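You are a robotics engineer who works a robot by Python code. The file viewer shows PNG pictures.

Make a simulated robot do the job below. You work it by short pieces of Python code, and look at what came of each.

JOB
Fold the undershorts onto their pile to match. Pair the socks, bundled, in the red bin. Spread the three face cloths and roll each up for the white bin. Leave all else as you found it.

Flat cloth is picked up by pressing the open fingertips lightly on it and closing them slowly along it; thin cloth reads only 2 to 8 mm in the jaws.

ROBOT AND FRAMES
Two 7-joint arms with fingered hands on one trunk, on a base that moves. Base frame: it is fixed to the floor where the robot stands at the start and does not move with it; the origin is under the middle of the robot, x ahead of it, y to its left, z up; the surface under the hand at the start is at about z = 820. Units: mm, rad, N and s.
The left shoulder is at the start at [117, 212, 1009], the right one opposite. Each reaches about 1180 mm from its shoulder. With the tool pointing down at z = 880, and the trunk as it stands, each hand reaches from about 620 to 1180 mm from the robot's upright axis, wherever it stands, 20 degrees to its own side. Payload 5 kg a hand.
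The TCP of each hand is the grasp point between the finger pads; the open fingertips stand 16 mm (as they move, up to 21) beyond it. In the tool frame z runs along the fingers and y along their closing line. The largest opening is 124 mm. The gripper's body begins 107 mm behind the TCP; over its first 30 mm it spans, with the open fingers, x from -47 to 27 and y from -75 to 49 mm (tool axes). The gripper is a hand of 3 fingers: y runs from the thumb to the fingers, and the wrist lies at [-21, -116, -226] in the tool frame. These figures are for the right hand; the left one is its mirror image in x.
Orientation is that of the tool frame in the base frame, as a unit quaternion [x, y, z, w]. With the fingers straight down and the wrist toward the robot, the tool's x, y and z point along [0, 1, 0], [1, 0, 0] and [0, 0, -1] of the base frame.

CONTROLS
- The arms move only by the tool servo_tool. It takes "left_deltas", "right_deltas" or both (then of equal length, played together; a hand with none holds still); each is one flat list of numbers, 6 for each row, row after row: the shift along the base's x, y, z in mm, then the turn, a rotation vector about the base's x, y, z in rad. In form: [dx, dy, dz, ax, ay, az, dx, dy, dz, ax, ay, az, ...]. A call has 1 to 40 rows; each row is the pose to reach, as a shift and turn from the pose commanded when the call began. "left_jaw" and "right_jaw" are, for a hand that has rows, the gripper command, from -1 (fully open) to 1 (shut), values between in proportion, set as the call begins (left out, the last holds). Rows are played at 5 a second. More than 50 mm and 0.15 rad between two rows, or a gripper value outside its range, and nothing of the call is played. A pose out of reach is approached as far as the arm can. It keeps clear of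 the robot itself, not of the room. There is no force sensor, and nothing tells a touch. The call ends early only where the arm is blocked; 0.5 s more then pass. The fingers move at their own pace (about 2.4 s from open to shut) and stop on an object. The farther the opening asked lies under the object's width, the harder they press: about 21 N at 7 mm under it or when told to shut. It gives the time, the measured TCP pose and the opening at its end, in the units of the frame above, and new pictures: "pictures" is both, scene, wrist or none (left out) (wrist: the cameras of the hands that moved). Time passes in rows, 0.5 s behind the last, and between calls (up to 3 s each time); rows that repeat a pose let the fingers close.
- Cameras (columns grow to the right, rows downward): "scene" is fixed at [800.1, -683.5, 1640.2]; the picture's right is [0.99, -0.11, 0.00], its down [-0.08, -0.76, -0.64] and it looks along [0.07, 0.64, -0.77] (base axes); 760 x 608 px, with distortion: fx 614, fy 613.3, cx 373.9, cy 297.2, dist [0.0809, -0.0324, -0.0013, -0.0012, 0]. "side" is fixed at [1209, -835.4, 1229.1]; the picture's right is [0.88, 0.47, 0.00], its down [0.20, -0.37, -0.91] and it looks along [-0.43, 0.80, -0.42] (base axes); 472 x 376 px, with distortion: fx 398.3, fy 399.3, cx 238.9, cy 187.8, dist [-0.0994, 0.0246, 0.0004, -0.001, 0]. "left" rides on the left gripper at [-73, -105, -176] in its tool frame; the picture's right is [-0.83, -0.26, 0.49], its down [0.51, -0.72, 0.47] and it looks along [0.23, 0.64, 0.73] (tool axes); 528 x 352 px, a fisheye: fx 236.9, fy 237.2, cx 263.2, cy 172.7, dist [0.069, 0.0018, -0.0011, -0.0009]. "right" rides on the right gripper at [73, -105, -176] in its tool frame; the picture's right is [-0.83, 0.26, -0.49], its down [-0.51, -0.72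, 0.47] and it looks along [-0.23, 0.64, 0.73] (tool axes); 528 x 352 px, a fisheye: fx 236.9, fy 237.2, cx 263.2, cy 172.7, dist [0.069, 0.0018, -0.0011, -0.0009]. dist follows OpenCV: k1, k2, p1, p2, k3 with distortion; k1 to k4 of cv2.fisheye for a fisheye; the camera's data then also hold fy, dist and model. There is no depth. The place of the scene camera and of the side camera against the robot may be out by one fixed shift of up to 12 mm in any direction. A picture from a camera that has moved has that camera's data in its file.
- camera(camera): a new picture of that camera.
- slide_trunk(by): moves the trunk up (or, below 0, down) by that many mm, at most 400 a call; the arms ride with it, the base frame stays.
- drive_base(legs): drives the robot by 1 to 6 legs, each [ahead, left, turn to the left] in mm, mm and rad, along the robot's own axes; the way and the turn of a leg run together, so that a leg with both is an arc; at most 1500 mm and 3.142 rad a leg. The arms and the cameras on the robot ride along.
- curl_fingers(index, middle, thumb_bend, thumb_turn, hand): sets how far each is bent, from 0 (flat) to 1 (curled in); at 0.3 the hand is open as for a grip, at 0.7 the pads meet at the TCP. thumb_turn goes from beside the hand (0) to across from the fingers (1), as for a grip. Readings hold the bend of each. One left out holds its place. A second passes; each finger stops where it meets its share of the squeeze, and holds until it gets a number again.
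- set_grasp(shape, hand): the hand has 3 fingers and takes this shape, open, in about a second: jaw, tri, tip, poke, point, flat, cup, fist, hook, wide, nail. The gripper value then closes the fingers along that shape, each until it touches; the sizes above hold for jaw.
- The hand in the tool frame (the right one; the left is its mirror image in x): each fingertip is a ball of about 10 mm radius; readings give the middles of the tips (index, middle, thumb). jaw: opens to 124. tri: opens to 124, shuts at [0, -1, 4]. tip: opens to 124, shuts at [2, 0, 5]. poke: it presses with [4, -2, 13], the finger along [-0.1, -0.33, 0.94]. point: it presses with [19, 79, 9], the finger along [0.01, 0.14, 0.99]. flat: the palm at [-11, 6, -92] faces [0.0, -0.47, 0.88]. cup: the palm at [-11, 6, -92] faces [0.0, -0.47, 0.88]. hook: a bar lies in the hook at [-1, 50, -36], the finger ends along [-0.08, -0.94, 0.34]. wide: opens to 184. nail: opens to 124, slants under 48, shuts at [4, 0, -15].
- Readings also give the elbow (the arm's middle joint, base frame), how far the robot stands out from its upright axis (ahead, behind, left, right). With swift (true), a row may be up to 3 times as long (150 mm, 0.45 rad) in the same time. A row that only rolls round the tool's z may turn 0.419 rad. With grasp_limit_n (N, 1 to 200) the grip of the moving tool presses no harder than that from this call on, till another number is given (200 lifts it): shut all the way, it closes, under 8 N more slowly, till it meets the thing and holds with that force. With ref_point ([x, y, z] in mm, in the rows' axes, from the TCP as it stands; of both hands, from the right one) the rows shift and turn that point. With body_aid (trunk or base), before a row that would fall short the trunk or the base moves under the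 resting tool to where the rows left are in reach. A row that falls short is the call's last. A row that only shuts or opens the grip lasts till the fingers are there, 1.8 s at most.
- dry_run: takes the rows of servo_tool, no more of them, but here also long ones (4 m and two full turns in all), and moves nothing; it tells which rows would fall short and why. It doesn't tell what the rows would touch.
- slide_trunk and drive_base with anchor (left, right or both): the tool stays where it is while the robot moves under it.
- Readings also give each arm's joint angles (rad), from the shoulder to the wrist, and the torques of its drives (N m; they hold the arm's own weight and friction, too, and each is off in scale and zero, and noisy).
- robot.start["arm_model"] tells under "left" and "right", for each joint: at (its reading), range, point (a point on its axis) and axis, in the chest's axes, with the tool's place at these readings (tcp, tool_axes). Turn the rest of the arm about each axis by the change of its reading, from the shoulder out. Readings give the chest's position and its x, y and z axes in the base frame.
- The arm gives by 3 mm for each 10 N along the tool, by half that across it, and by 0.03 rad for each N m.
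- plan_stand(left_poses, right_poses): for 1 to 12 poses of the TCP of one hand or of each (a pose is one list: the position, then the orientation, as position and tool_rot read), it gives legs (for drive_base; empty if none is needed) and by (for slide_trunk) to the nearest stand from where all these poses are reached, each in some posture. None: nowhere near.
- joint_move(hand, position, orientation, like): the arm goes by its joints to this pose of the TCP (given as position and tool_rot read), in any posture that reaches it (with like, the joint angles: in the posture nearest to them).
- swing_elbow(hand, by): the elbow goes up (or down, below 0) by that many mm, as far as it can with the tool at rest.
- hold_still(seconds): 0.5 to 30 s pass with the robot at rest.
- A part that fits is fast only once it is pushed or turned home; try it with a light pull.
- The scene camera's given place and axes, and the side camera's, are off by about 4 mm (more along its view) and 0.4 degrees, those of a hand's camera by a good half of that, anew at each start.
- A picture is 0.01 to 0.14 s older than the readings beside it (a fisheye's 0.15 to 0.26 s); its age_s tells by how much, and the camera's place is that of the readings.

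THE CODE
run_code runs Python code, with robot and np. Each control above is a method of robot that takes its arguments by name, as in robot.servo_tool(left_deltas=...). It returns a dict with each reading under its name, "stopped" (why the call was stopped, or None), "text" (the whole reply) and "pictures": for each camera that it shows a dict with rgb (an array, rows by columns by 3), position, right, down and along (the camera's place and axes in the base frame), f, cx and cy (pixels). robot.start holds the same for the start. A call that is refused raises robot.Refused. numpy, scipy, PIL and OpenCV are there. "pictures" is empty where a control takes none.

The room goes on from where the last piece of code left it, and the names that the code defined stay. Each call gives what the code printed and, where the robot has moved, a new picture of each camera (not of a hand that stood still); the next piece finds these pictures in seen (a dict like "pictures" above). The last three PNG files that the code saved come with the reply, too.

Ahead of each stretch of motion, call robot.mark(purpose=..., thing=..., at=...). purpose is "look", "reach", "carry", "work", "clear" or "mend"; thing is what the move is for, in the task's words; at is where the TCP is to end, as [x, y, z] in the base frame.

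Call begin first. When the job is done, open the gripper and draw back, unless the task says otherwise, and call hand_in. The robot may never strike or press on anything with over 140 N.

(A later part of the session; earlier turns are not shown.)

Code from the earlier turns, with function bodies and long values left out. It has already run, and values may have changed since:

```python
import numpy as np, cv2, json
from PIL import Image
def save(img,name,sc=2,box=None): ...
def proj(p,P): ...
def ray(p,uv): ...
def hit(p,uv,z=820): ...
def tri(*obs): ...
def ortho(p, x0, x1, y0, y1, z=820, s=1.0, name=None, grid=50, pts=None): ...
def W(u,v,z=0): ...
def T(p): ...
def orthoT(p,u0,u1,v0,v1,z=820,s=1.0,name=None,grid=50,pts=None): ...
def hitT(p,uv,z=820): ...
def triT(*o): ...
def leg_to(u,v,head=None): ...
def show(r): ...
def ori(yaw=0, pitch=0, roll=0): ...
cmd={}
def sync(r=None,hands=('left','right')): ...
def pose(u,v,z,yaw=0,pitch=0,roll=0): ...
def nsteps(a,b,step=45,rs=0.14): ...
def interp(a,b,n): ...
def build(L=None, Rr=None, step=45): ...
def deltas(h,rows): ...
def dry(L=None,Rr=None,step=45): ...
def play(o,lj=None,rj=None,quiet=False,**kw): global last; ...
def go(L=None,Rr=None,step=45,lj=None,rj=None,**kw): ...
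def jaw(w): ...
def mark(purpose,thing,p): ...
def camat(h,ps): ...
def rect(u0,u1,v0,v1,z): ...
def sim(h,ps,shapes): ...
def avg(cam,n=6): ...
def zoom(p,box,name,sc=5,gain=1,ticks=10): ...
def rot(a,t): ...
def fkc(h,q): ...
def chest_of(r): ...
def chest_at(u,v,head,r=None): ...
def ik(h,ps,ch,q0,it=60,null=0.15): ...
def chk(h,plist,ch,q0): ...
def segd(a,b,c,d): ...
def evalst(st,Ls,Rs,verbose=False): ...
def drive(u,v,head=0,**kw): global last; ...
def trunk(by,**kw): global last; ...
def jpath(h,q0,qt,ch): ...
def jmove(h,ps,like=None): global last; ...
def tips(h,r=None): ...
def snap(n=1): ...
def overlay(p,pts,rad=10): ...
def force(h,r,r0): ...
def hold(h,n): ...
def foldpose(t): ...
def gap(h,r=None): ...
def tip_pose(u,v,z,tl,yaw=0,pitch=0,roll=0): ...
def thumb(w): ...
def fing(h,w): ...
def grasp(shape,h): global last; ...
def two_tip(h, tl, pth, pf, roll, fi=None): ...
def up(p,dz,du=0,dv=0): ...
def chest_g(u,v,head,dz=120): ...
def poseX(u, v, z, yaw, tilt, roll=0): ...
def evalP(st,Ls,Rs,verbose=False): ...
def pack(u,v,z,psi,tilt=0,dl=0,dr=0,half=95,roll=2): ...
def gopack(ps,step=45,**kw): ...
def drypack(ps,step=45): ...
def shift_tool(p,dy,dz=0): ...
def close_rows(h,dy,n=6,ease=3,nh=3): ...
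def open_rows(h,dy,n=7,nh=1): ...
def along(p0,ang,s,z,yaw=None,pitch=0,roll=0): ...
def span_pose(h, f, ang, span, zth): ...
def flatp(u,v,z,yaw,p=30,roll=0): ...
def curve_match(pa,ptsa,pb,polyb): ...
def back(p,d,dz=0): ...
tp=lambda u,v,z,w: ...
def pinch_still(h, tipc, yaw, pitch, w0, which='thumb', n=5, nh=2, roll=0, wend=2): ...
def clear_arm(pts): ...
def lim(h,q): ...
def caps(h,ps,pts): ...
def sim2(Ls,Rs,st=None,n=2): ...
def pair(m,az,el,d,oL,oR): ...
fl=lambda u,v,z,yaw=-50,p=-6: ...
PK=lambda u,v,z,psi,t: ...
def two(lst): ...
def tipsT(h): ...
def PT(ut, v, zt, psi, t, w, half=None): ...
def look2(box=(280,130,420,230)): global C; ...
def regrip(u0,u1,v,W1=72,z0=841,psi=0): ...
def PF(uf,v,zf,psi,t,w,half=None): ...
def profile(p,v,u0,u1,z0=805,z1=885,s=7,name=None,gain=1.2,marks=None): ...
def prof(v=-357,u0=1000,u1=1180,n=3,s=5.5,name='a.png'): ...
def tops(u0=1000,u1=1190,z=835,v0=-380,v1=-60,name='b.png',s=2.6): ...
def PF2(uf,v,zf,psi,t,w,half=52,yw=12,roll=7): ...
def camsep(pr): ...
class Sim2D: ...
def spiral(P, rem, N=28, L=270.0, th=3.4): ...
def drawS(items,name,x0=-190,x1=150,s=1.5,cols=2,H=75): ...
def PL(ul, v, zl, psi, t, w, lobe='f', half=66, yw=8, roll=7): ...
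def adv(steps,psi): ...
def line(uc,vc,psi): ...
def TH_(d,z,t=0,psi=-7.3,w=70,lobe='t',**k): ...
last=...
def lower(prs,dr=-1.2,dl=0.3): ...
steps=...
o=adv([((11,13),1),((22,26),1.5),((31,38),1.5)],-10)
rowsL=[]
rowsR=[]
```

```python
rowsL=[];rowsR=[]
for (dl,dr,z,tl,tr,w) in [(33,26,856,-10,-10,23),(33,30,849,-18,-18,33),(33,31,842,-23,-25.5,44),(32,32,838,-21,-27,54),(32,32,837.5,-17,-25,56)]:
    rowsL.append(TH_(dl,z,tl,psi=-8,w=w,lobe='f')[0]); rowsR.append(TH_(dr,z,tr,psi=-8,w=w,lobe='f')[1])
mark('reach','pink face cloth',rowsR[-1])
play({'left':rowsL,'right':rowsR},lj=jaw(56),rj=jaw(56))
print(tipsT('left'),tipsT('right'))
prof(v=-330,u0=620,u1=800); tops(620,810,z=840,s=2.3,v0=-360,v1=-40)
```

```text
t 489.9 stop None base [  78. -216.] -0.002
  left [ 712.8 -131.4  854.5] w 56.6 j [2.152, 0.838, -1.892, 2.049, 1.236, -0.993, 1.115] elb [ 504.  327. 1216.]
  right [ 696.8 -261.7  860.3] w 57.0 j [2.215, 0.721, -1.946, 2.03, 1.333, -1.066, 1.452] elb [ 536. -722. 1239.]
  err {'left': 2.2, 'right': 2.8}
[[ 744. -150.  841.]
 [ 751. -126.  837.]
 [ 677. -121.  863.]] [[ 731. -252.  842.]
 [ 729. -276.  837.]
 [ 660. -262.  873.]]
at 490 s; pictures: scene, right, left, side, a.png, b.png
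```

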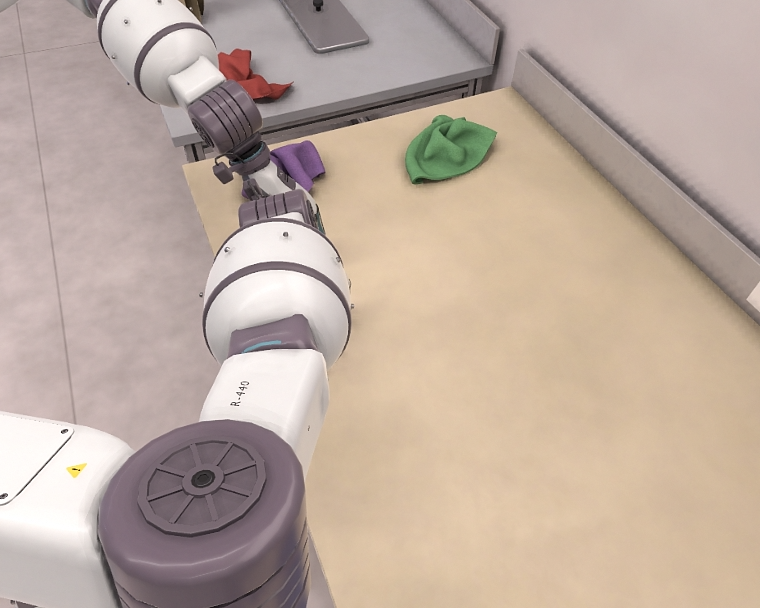

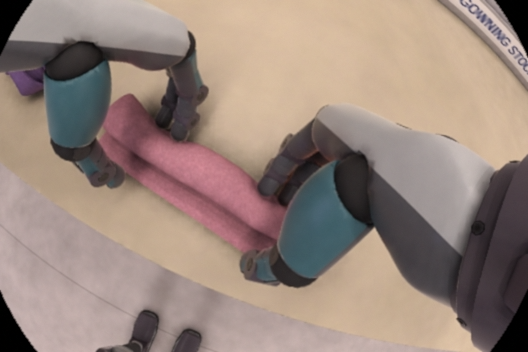

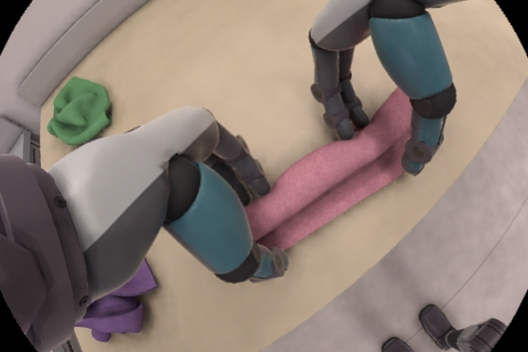

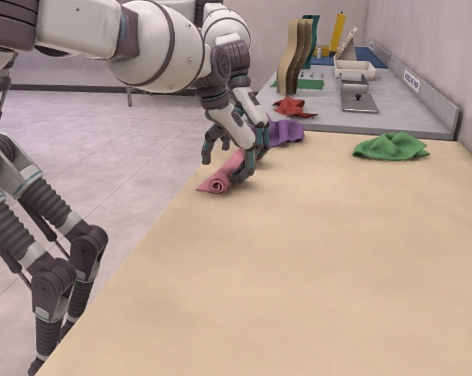

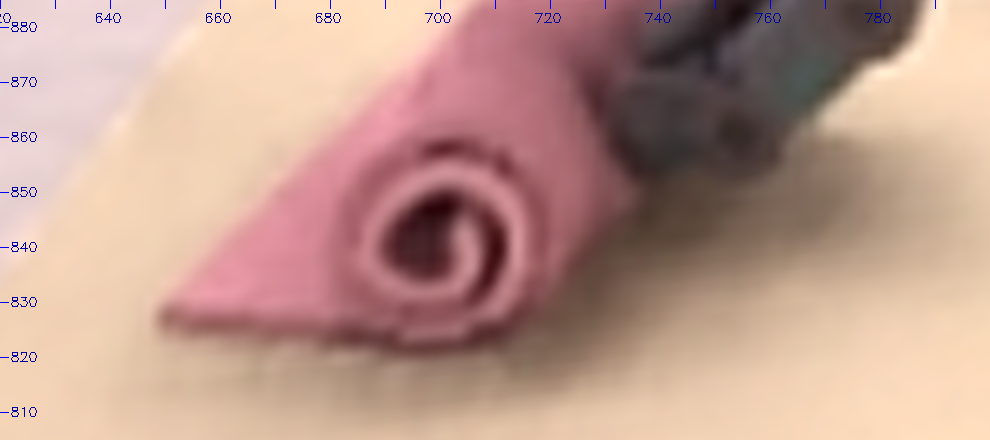

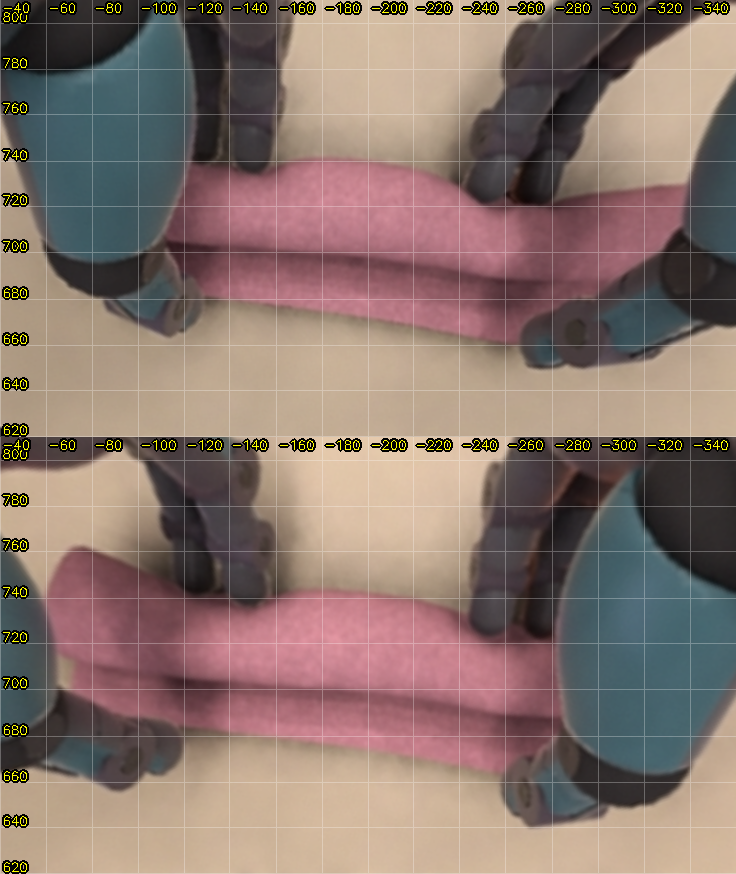

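```python
rowsL=[];rowsR=[]
for (d,z,w) in [(30,839,48),(28,840.5,38),(26,841.5,28),(24,841.5,19),(23,841,13),(23,841,12),(23,841,12)]:
    rowsL.append(TH_(d,z,-17,psi=-8,w=w,lobe='f')[0]); rowsR.append(TH_(d,z-1,-23,psi=-8,w=w,lobe='f')[1])
mark('carry','pink face cloth',rowsR[-1])
play({'left':rowsL,'right':rowsR},lj=1,rj=1,grasp_limit_n=8)
print(tipsT('left'),tipsT('right'),gap('left'),gap('right'))
prof(v=-330,u0=620,u1=800); tops(620,810,z=840,s=2.3,v0=-360,v1=-40)
```

```text
t 491.9 stop None base [  78. -216.] -0.002
  left [ 725.5 -131.5  850.8] w 18.6 j [2.15, 0.826, -1.883, 2.018, 1.253, -0.993, 1.091] elb [ 510.  322. 1209.]
  right [ 707.2 -263.8  851.6] w 19.4 j [2.225, 0.716, -1.967, 2.025, 1.295, -1.045, 1.466] elb [ 536. -719. 1237.]
  err {'left': 0.7, 'right': 2.0}
[[ 740. -145.  842.]
 [ 743. -120.  839.]
 [ 705. -127.  853.]] [[ 721. -254.  843.]
 [ 719. -277.  838.]
 [ 685. -262.  858.]] [40.6 40.9] [39.1 42.4]
at 493 s; pictures: scene, right, left, side, a.png, b.png
```

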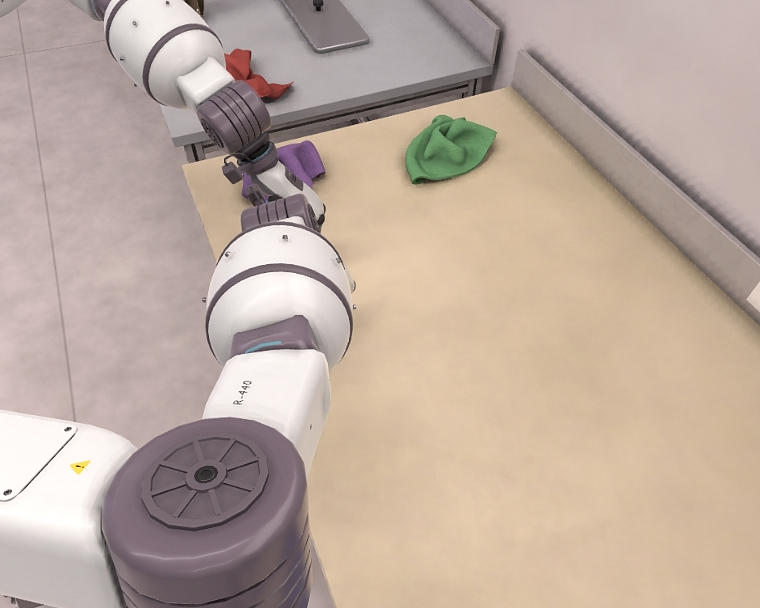

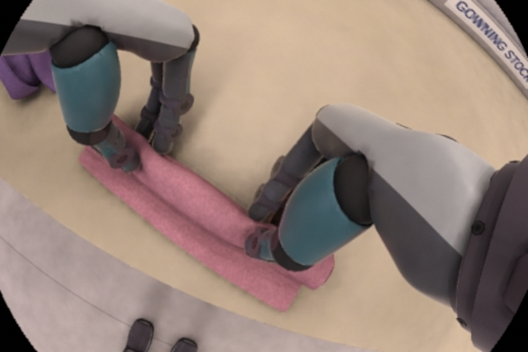

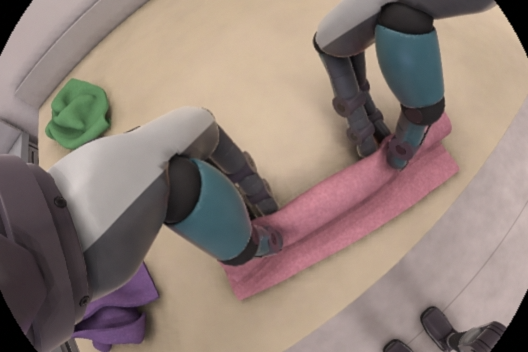

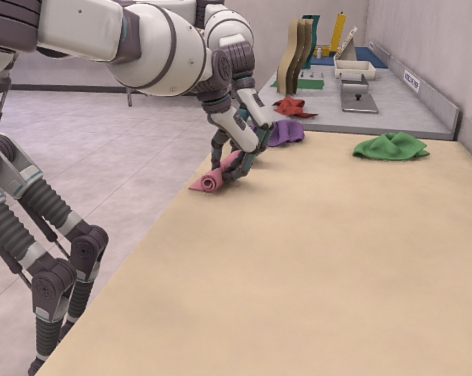

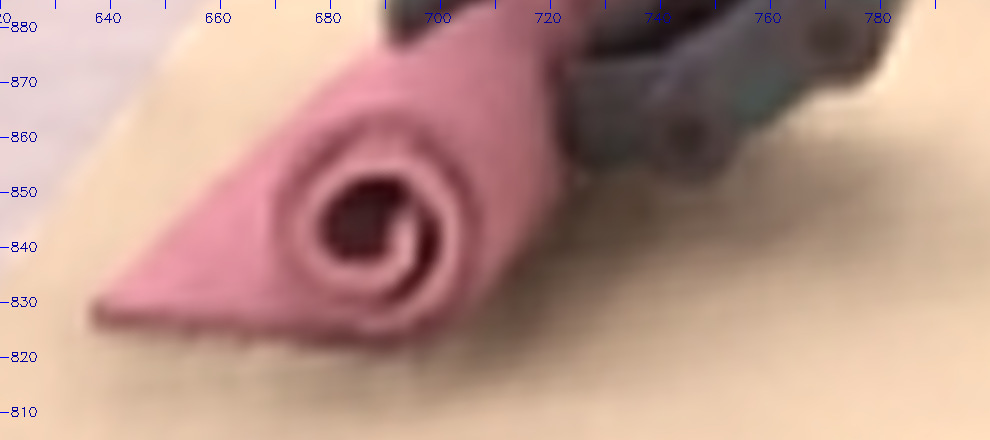

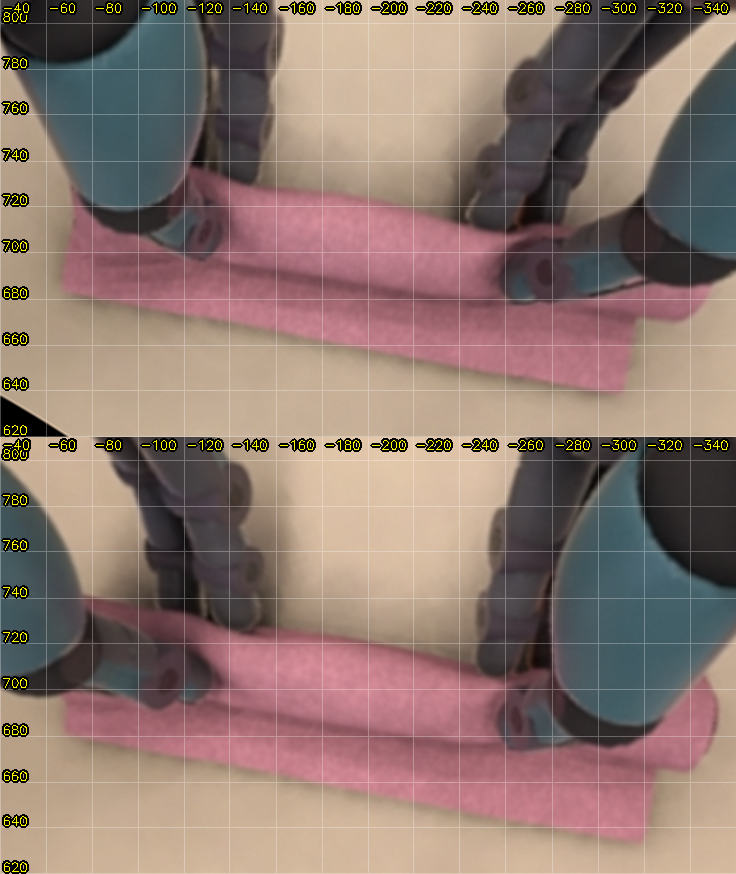

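```python
def PC(u,v,z,psi,tl,tr=None,half=66):
    # pinch midpoints (tips) on the roll's axis
    out=[]
    for k,t in enumerate((tl,tl if tr is None else tr)):
        p=pack(u,v,z,psi,t,dl=-8,dr=8,half=half,roll=7)[k]; out.append((p[0]-p[1].apply([0,0,4.5]),p[1]))
    return tuple(out)
print(T(cmd['left'][0]),T(cmd['right'][0]),[T(p[0]) for p in PC(715,-197,847,-8,-17,-23)])
prs=[PC(720,-198,862,-8,-11,-16),PC(745,-201,905,-7,0,-3),PC(830,-210,985,-3,18),PC(900,-216,1000,0,25)]
Ls,Rs=two(prs)
mark('carry','pink face cloth',Rs[-1])
go(Ls,Rs,step=30)
print(gap('left'),gap('right'))
C=snap(2); zoom(C['side'],(220,30,380,160),'b.png',6,1.2);
```

```text
[ 726.01 -131.88  850.5 ] [ 708.69 -262.75  850.92] [array([ 725.63, -131.3 ,  851.25]), array([ 707.54, -263.15,  851.08])]
t 496.0 stop None base [  78. -216.] -0.002
  left [ 897.1 -149.7 1003.6] w 0.0 j [2.15, 0.794, -1.747, 2.005, 0.478, -1.011, 1.48] elb [ 514.  312. 1222.]
  right [ 897.6 -284.4 1004. ] w 0.0 j [2.3, 0.763, -1.932, 2.004, 0.473, -0.949, 1.607] elb [ 521. -734. 1269.]
  err {'left': 1.2, 'right': 2.0}
[28.8 32.5] [27.5 30.6]
at 497 s; pictures: scene, right, left, side, b.png
```

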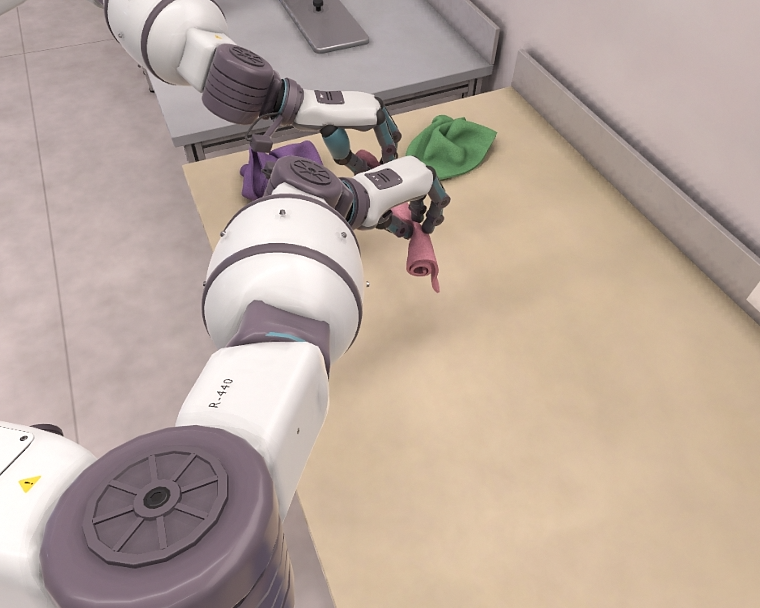

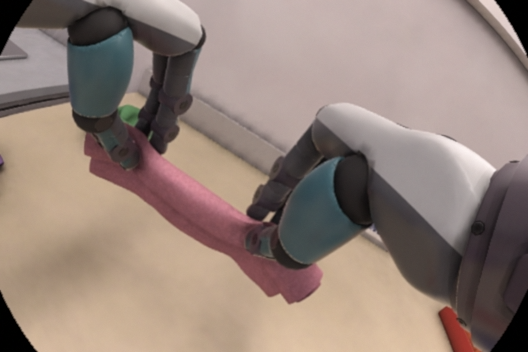

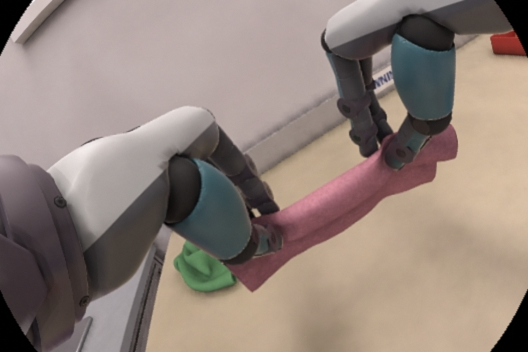

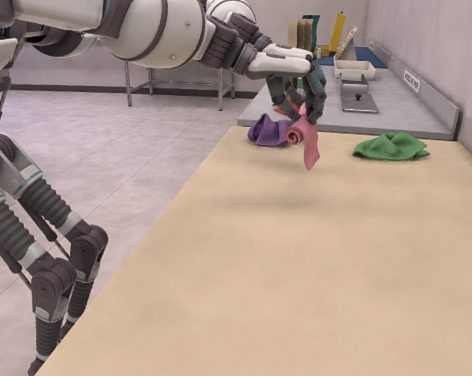

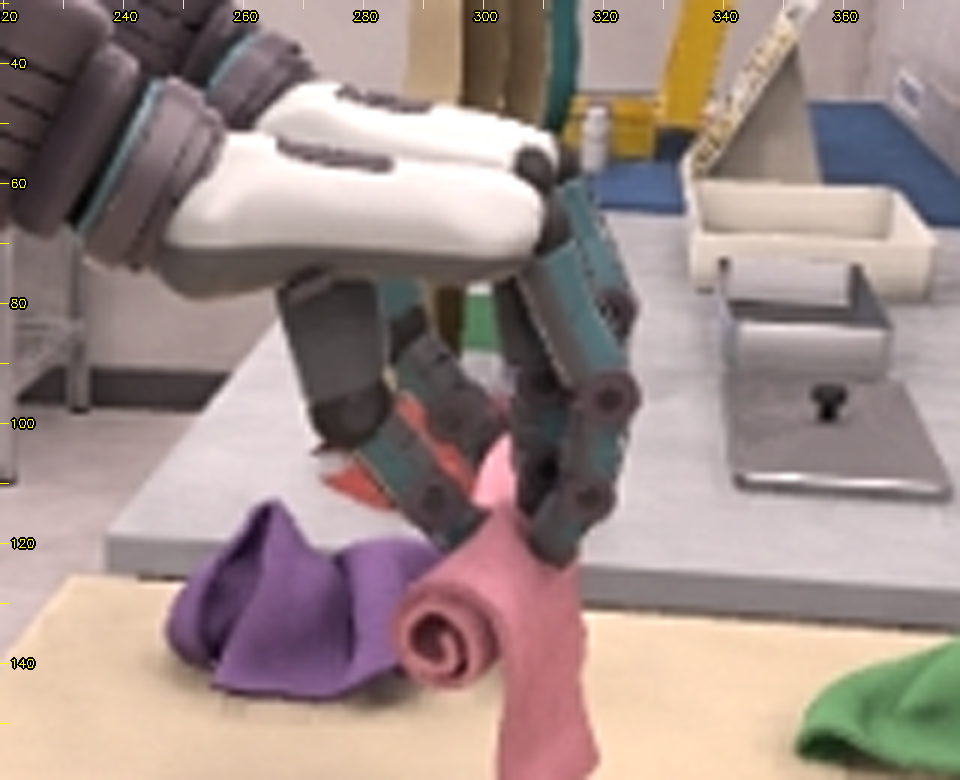

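```python
profile(avg('side',3),-345,830,980,z0=890,z1=1040,s=5,name='a.png')
im=np.vstack([zoom(C['left'],(190,90,490,320),None,2,1.3),zoom(C['right'],(50,90,350,320),None,2,1.3)]); Image.fromarray(im).save('c.png')
print(last['left_fingertips'],last['right_fingertips'])
```

```text
[[-8.7, 9.1, 5.8], [16.6, 8.6, 6.7], [-1.0, -18.6, 4.3]] [[9.8, 7.1, 6.0], [-16.0, 6.3, 5.8], [1.2, -19.0, 4.9]]
at 497 s; pictures: a.png, c.png
```

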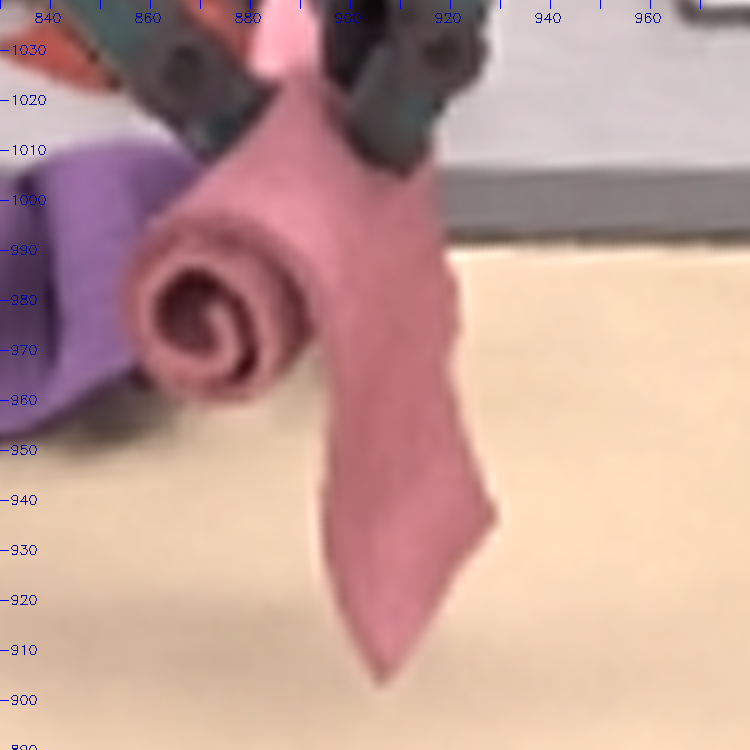

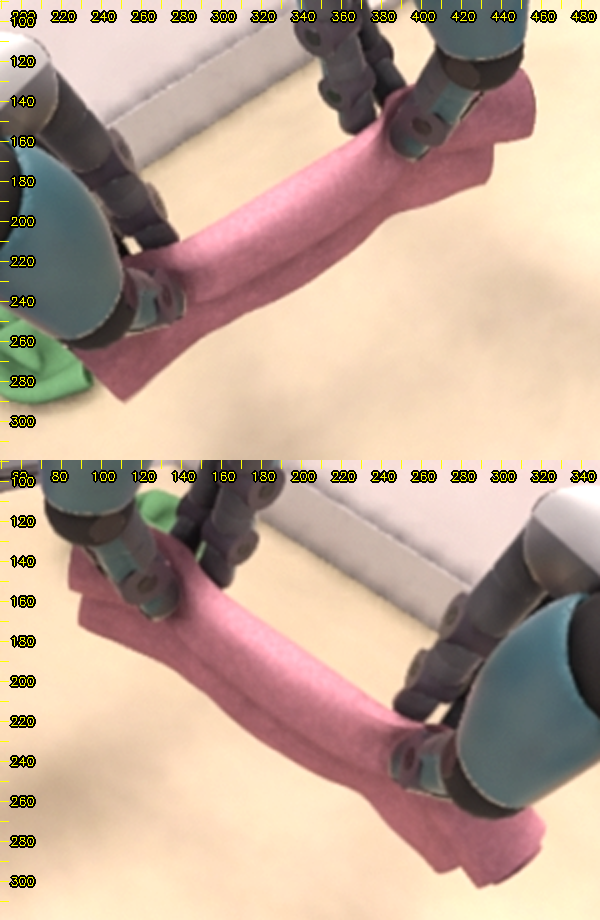

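```python
mark('carry','pink face cloth',W(952,-1456,1003))
drive(130,-1456,0)
print(gap('left'),gap('right'))
C=snap(2)
Image.fromarray(np.vstack([zoom(C['left'],(0,0,528,352),None,1.7,1.2,ticks=20),zoom(C['right'],(0,0,528,352),None,1.7,1.2,ticks=20)])).save('c.png')
```

```text
t 508.0 stop None base [  131. -1439.] 0.004
  left [  950.  -1373.6  1003.7] w 0.0 j [2.15, 0.794, -1.747, 2.005, 0.478, -1.011, 1.48] elb [ 570. -914. 1218.]
  right [  950.6 -1507.5  1004.4] w 0.0 j [2.3, 0.763, -1.932, 2.004, 0.473, -0.949, 1.607] elb [  575. -1961.  1269.]
[29.6 32.7] [27.5 30.6]
at 508 s; pictures: scene, right, left, side, c.png
```

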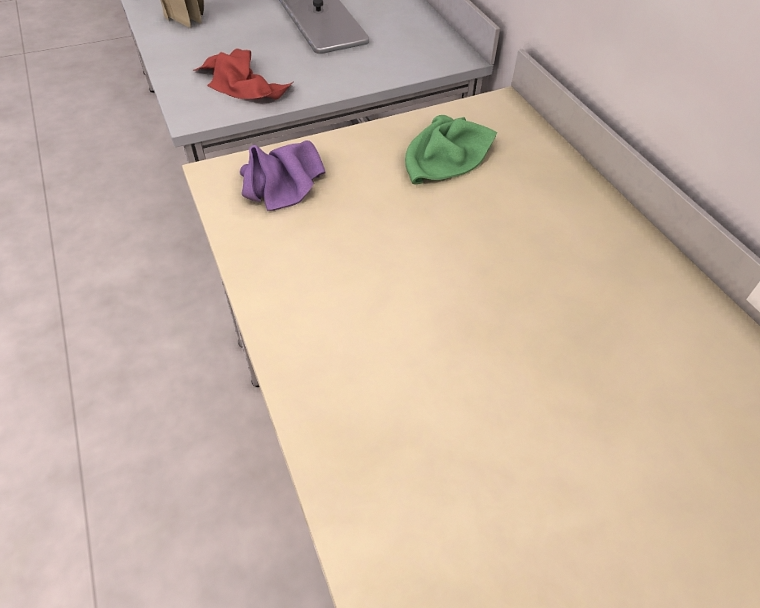

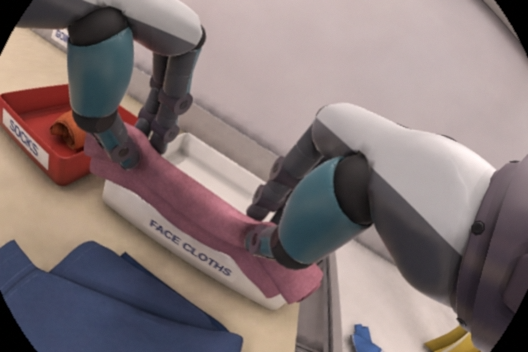

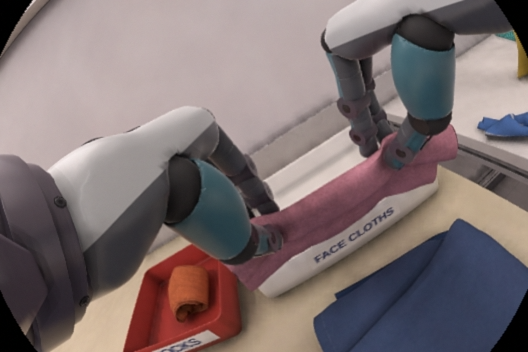

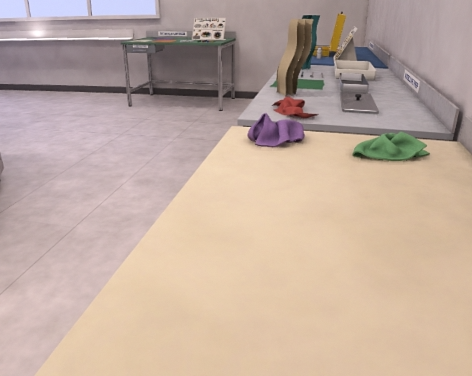

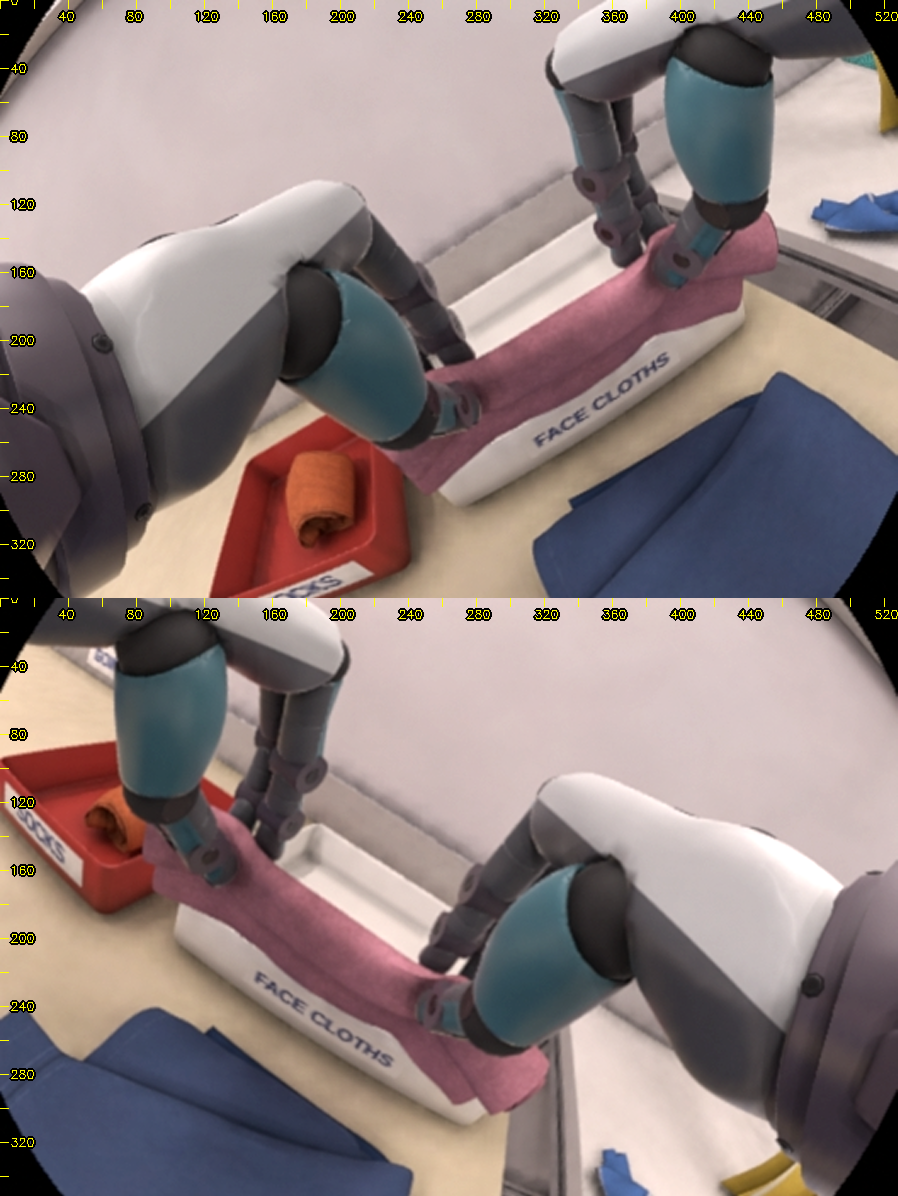

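```python
B0=snap(4)
ims=[np.asarray(orthoT(B0[c],960,1340,-1680,-1240,z=z,s=1.1,grid=40)) for z in (878,824) for c in ('left','right')]
Image.fromarray(np.vstack([np.hstack(ims[:2]),np.hstack(ims[2:])])).save('a.png')
```

```text
at 508 s; pictures: a.png
```

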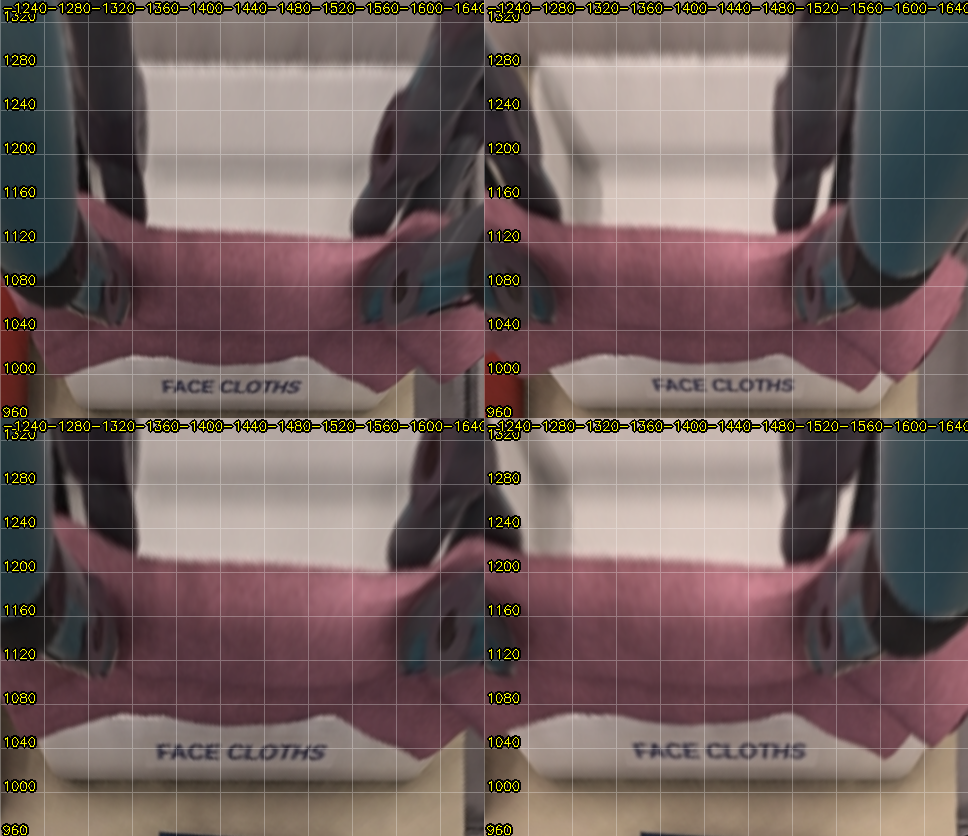

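```python
prs=[PC(1060,-1452,992,0,25),PC(1120,-1456,965,0,25),PC(1145,-1456,935,0,25)]
Ls,Rs=two(prs)
mark('carry','pink face cloth',PC(1250,-1456,850,0,35)[1])
go(Ls,Rs,step=35)
B1=snap(4)
ims=[np.asarray(orthoT(B1[c],1040,1340,-1680,-1240,z=z,s=1.2,grid=40)) for z in (878,824) for c in ('left','right')]
Image.fromarray(np.vstack([np.hstack(ims[:2]),np.hstack(ims[2:])])).save('a.png')
```

```text
t 510.6 stop None base [  131. -1439.] 0.004
  left [ 1142.6 -1387.5   940.7] w 0.0 j [2.056, 0.524, -1.759, 1.377, 0.553, -0.663, 1.323] elb [  639. -1017.  1185.]
  right [ 1143.  -1521.7   938.6] w 0.0 j [2.168, 0.536, -1.95, 1.391, 0.541, -0.595, 1.473] elb [  640. -1869.  1228.]
  err {'left': 2.6, 'right': 1.0}
at 511 s; pictures: scene, right, left, side, a.png
```

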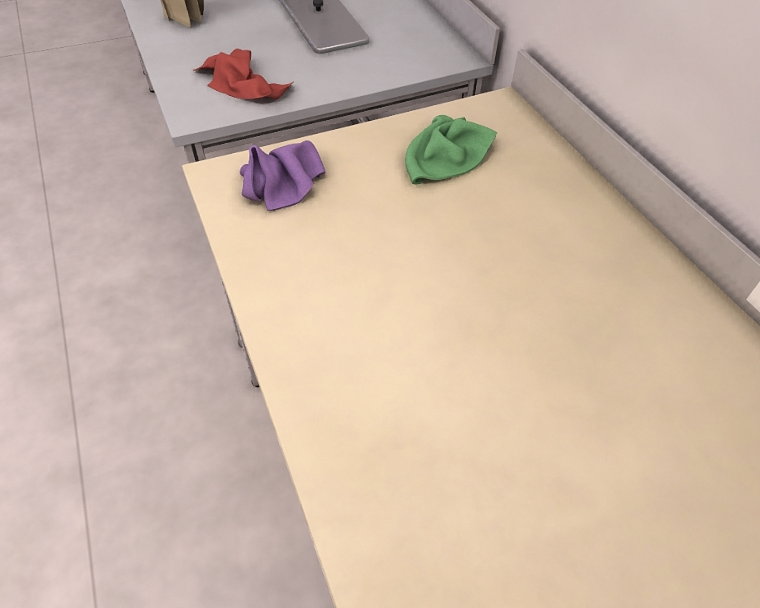

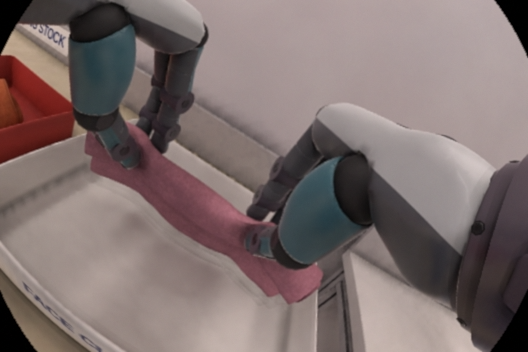

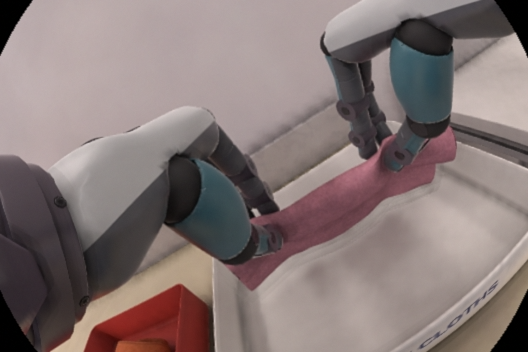

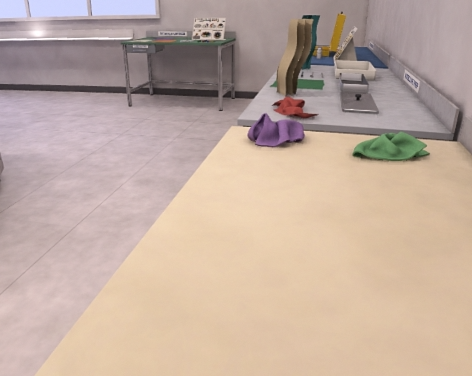

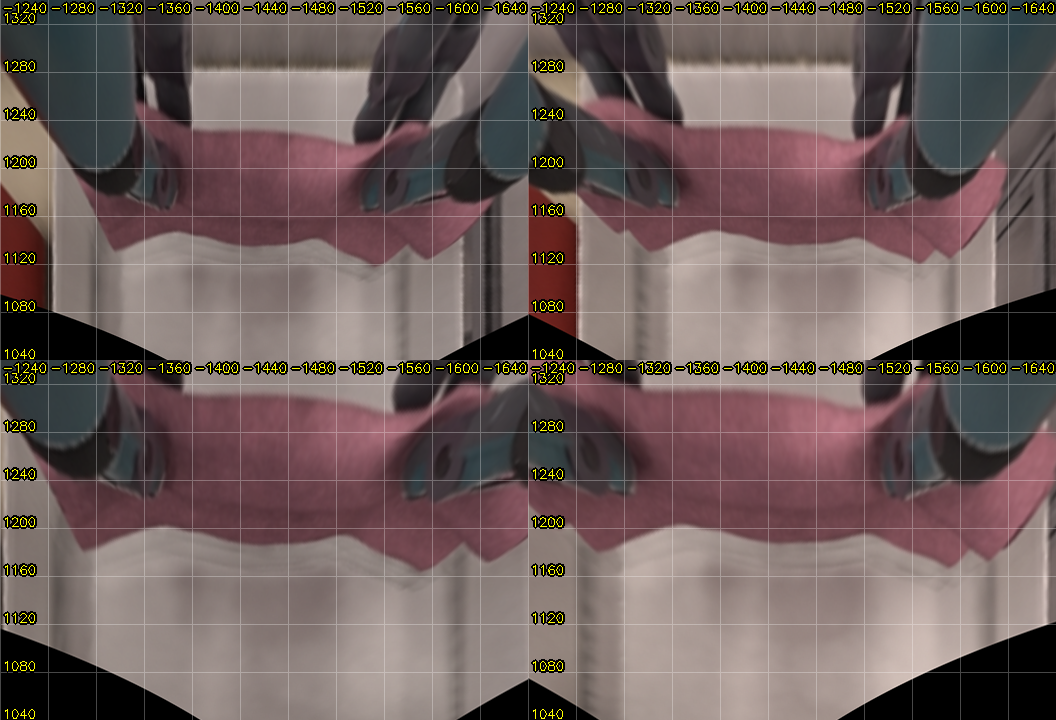

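```python
prs=[PC(u,-1456,z,0,t) for u,z,t in [(1153,920,26),(1168,904,28),(1187,890,30),(1207,877,33),(1225,866,36),(1239,858,38),(1248,853,39),(1249,852,39)]]
Ls,Rs=two(prs)
mark('carry','pink face cloth',Rs[-1])
play({'left':Ls,'right':Rs})
print(tipsT('left'),tipsT('right'))
def wr(name='c.png'):
    global C
    C=snap(2)
    Image.fromarray(np.vstack([zoom(C['left'],(150,80,528,330),None,2.3,1.2,ticks=20),zoom(C['right'],(0,80,378,330),None,2.3,1.2,ticks=20)])).save(name)
wr()
tops(1140,1310,z=835,v0=-1640,v1=-1270,s=2.2)
```

```text
t 513.5 stop None base [  131. -1439.] 0.004
  left [ 1245.5 -1390.1   857.4] w 0.0 j [1.785, 0.332, -1.546, 0.925, -0.077, -0.407, 1.576] elb [  653. -1106.  1067.]
  right [ 1245.  -1522.    857.2] w 0.0 j [1.847, 0.374, -1.684, 0.946, -0.113, -0.398, 1.738] elb [  657. -1793.  1090.]
  err {'left': 2.1, 'right': 2.2}
[[ 1254. -1401.   859.]
 [ 1259. -1376.   857.]
 [ 1234. -1387.   844.]] [[ 1251. -1511.   856.]
 [ 1256. -1536.   856.]
 [ 1233. -1523.   842.]]
at 513 s; pictures: scene, right, left, side, c.png, b.png
```

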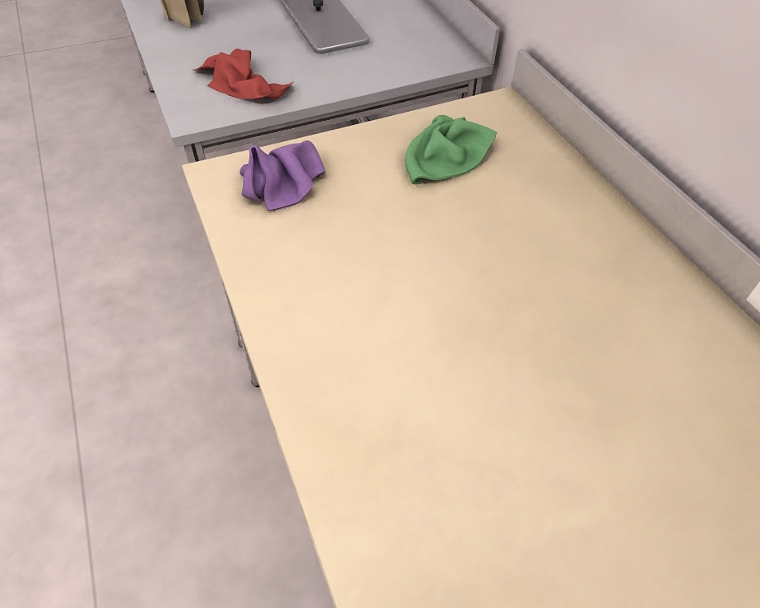

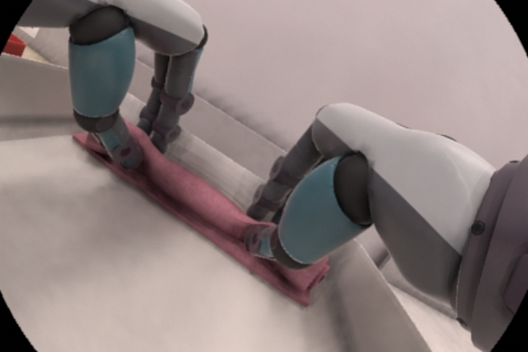

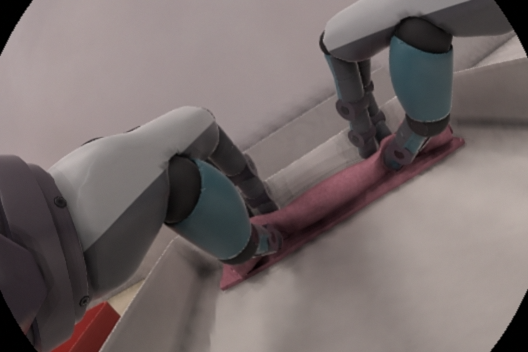

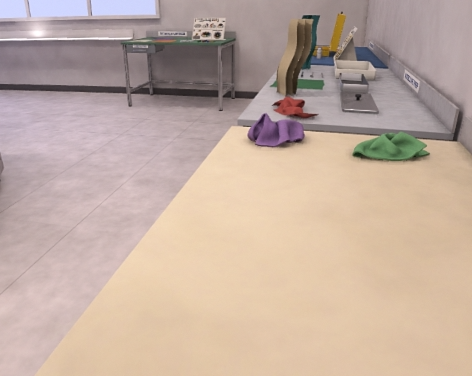

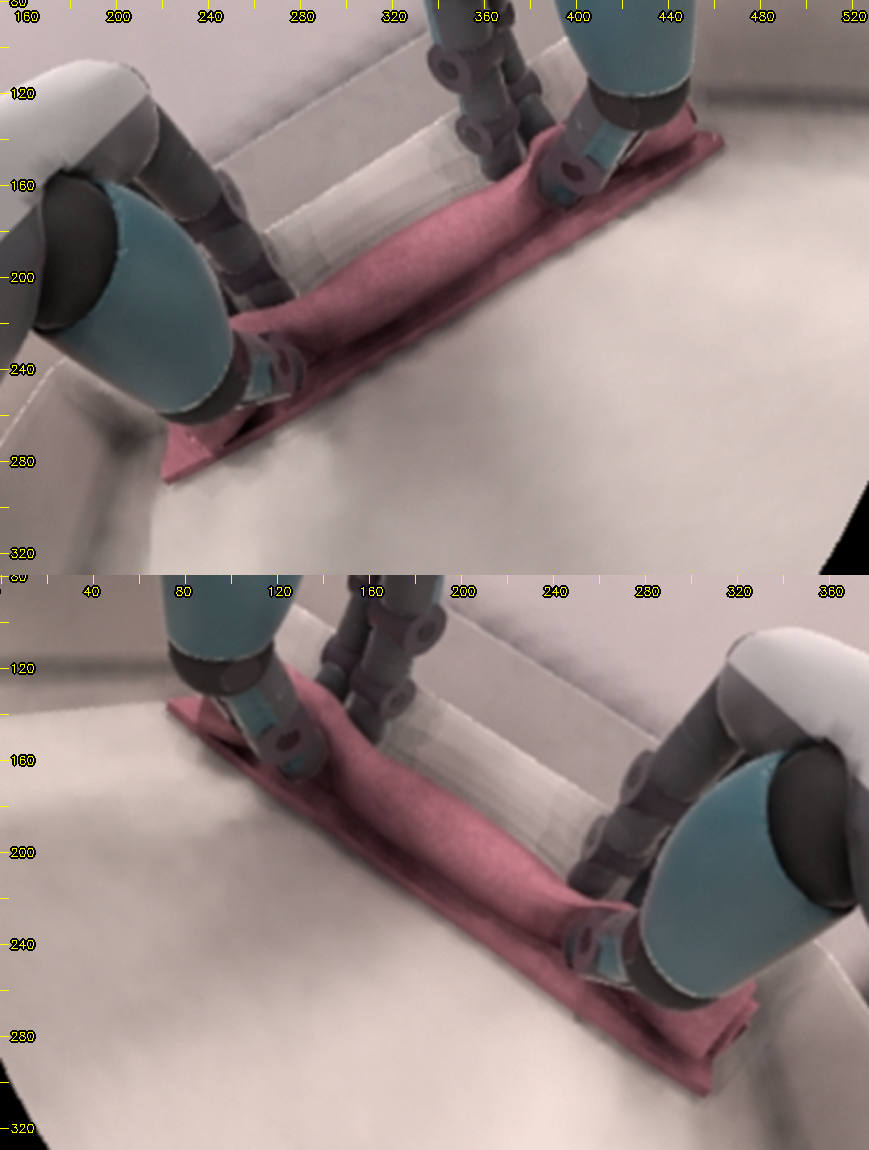

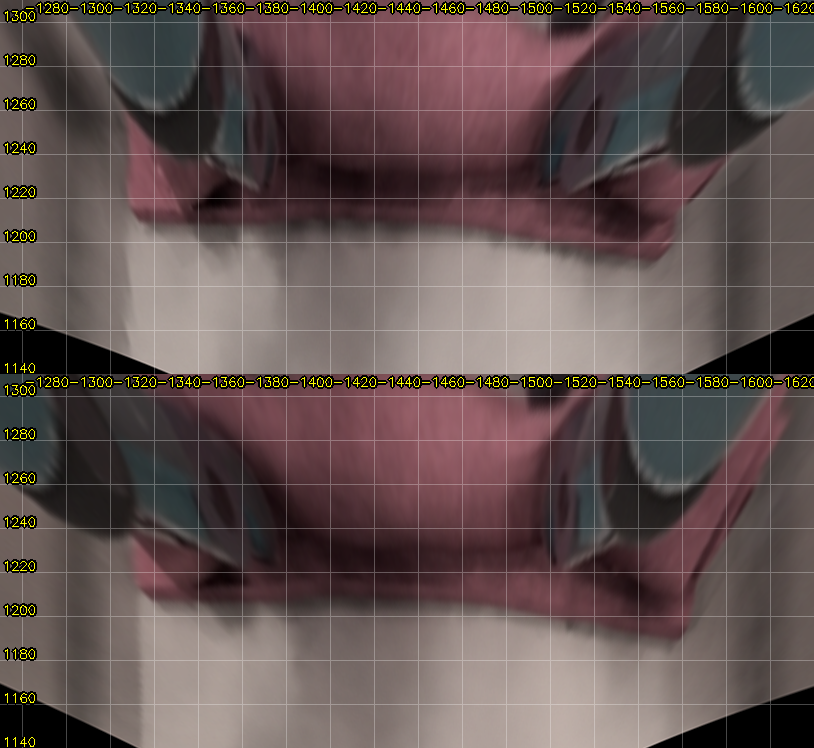

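```python
rows=[(1256,858,36,3),(1256,860,30,13),(1255,863,25,23),(1254,866,22,33),(1253,870,20,43),(1252,880,19,52),(1248,900,17,56),(1235,930,12,56),(1215,965,6,56)]
Ls,Rs=two([PL(u,-1456,z,0,t,w,lobe='f') for u,z,t,w in rows])
print([ (T(p[0]+p[1].apply(thumb(r[3])))[[0,2]]).round(0).tolist() for p,r in zip(Rs,rows)])
mark('clear','pink face cloth',Rs[-1])
play({'left':Ls,'right':Rs},lj=jaw(56),rj=jaw(56))
wr()
tops(1140,1310,z=840,v0=-1640,v1=-1270,s=2.2)
```

```text
[[1235.0, 844.0], [1226.0, 844.0], [1214.0, 845.0], [1203.0, 847.0], [1192.0, 849.0], [1182.0, 857.0], [1174.0, 878.0], [1159.0, 915.0], [1138.0, 958.0]]
t 516.6 stop None base [  131. -1439.] 0.004
  left [ 1176.3 -1388.2   968. ] w 57.7 j [2.229, 0.333, -1.955, 0.998, 1.501, -0.67, 0.705] elb [  669. -1105.  1258.]
  right [ 1174.  -1521.6   967.3] w 56.8 j [2.283, 0.354, -2.075, 1.023, 1.593, -0.607, 0.688] elb [  667. -1790.  1278.]
  err {'left': 2.7, 'right': 3.0}
at 517 s; pictures: scene, right, left, side, c.png, b.png
```

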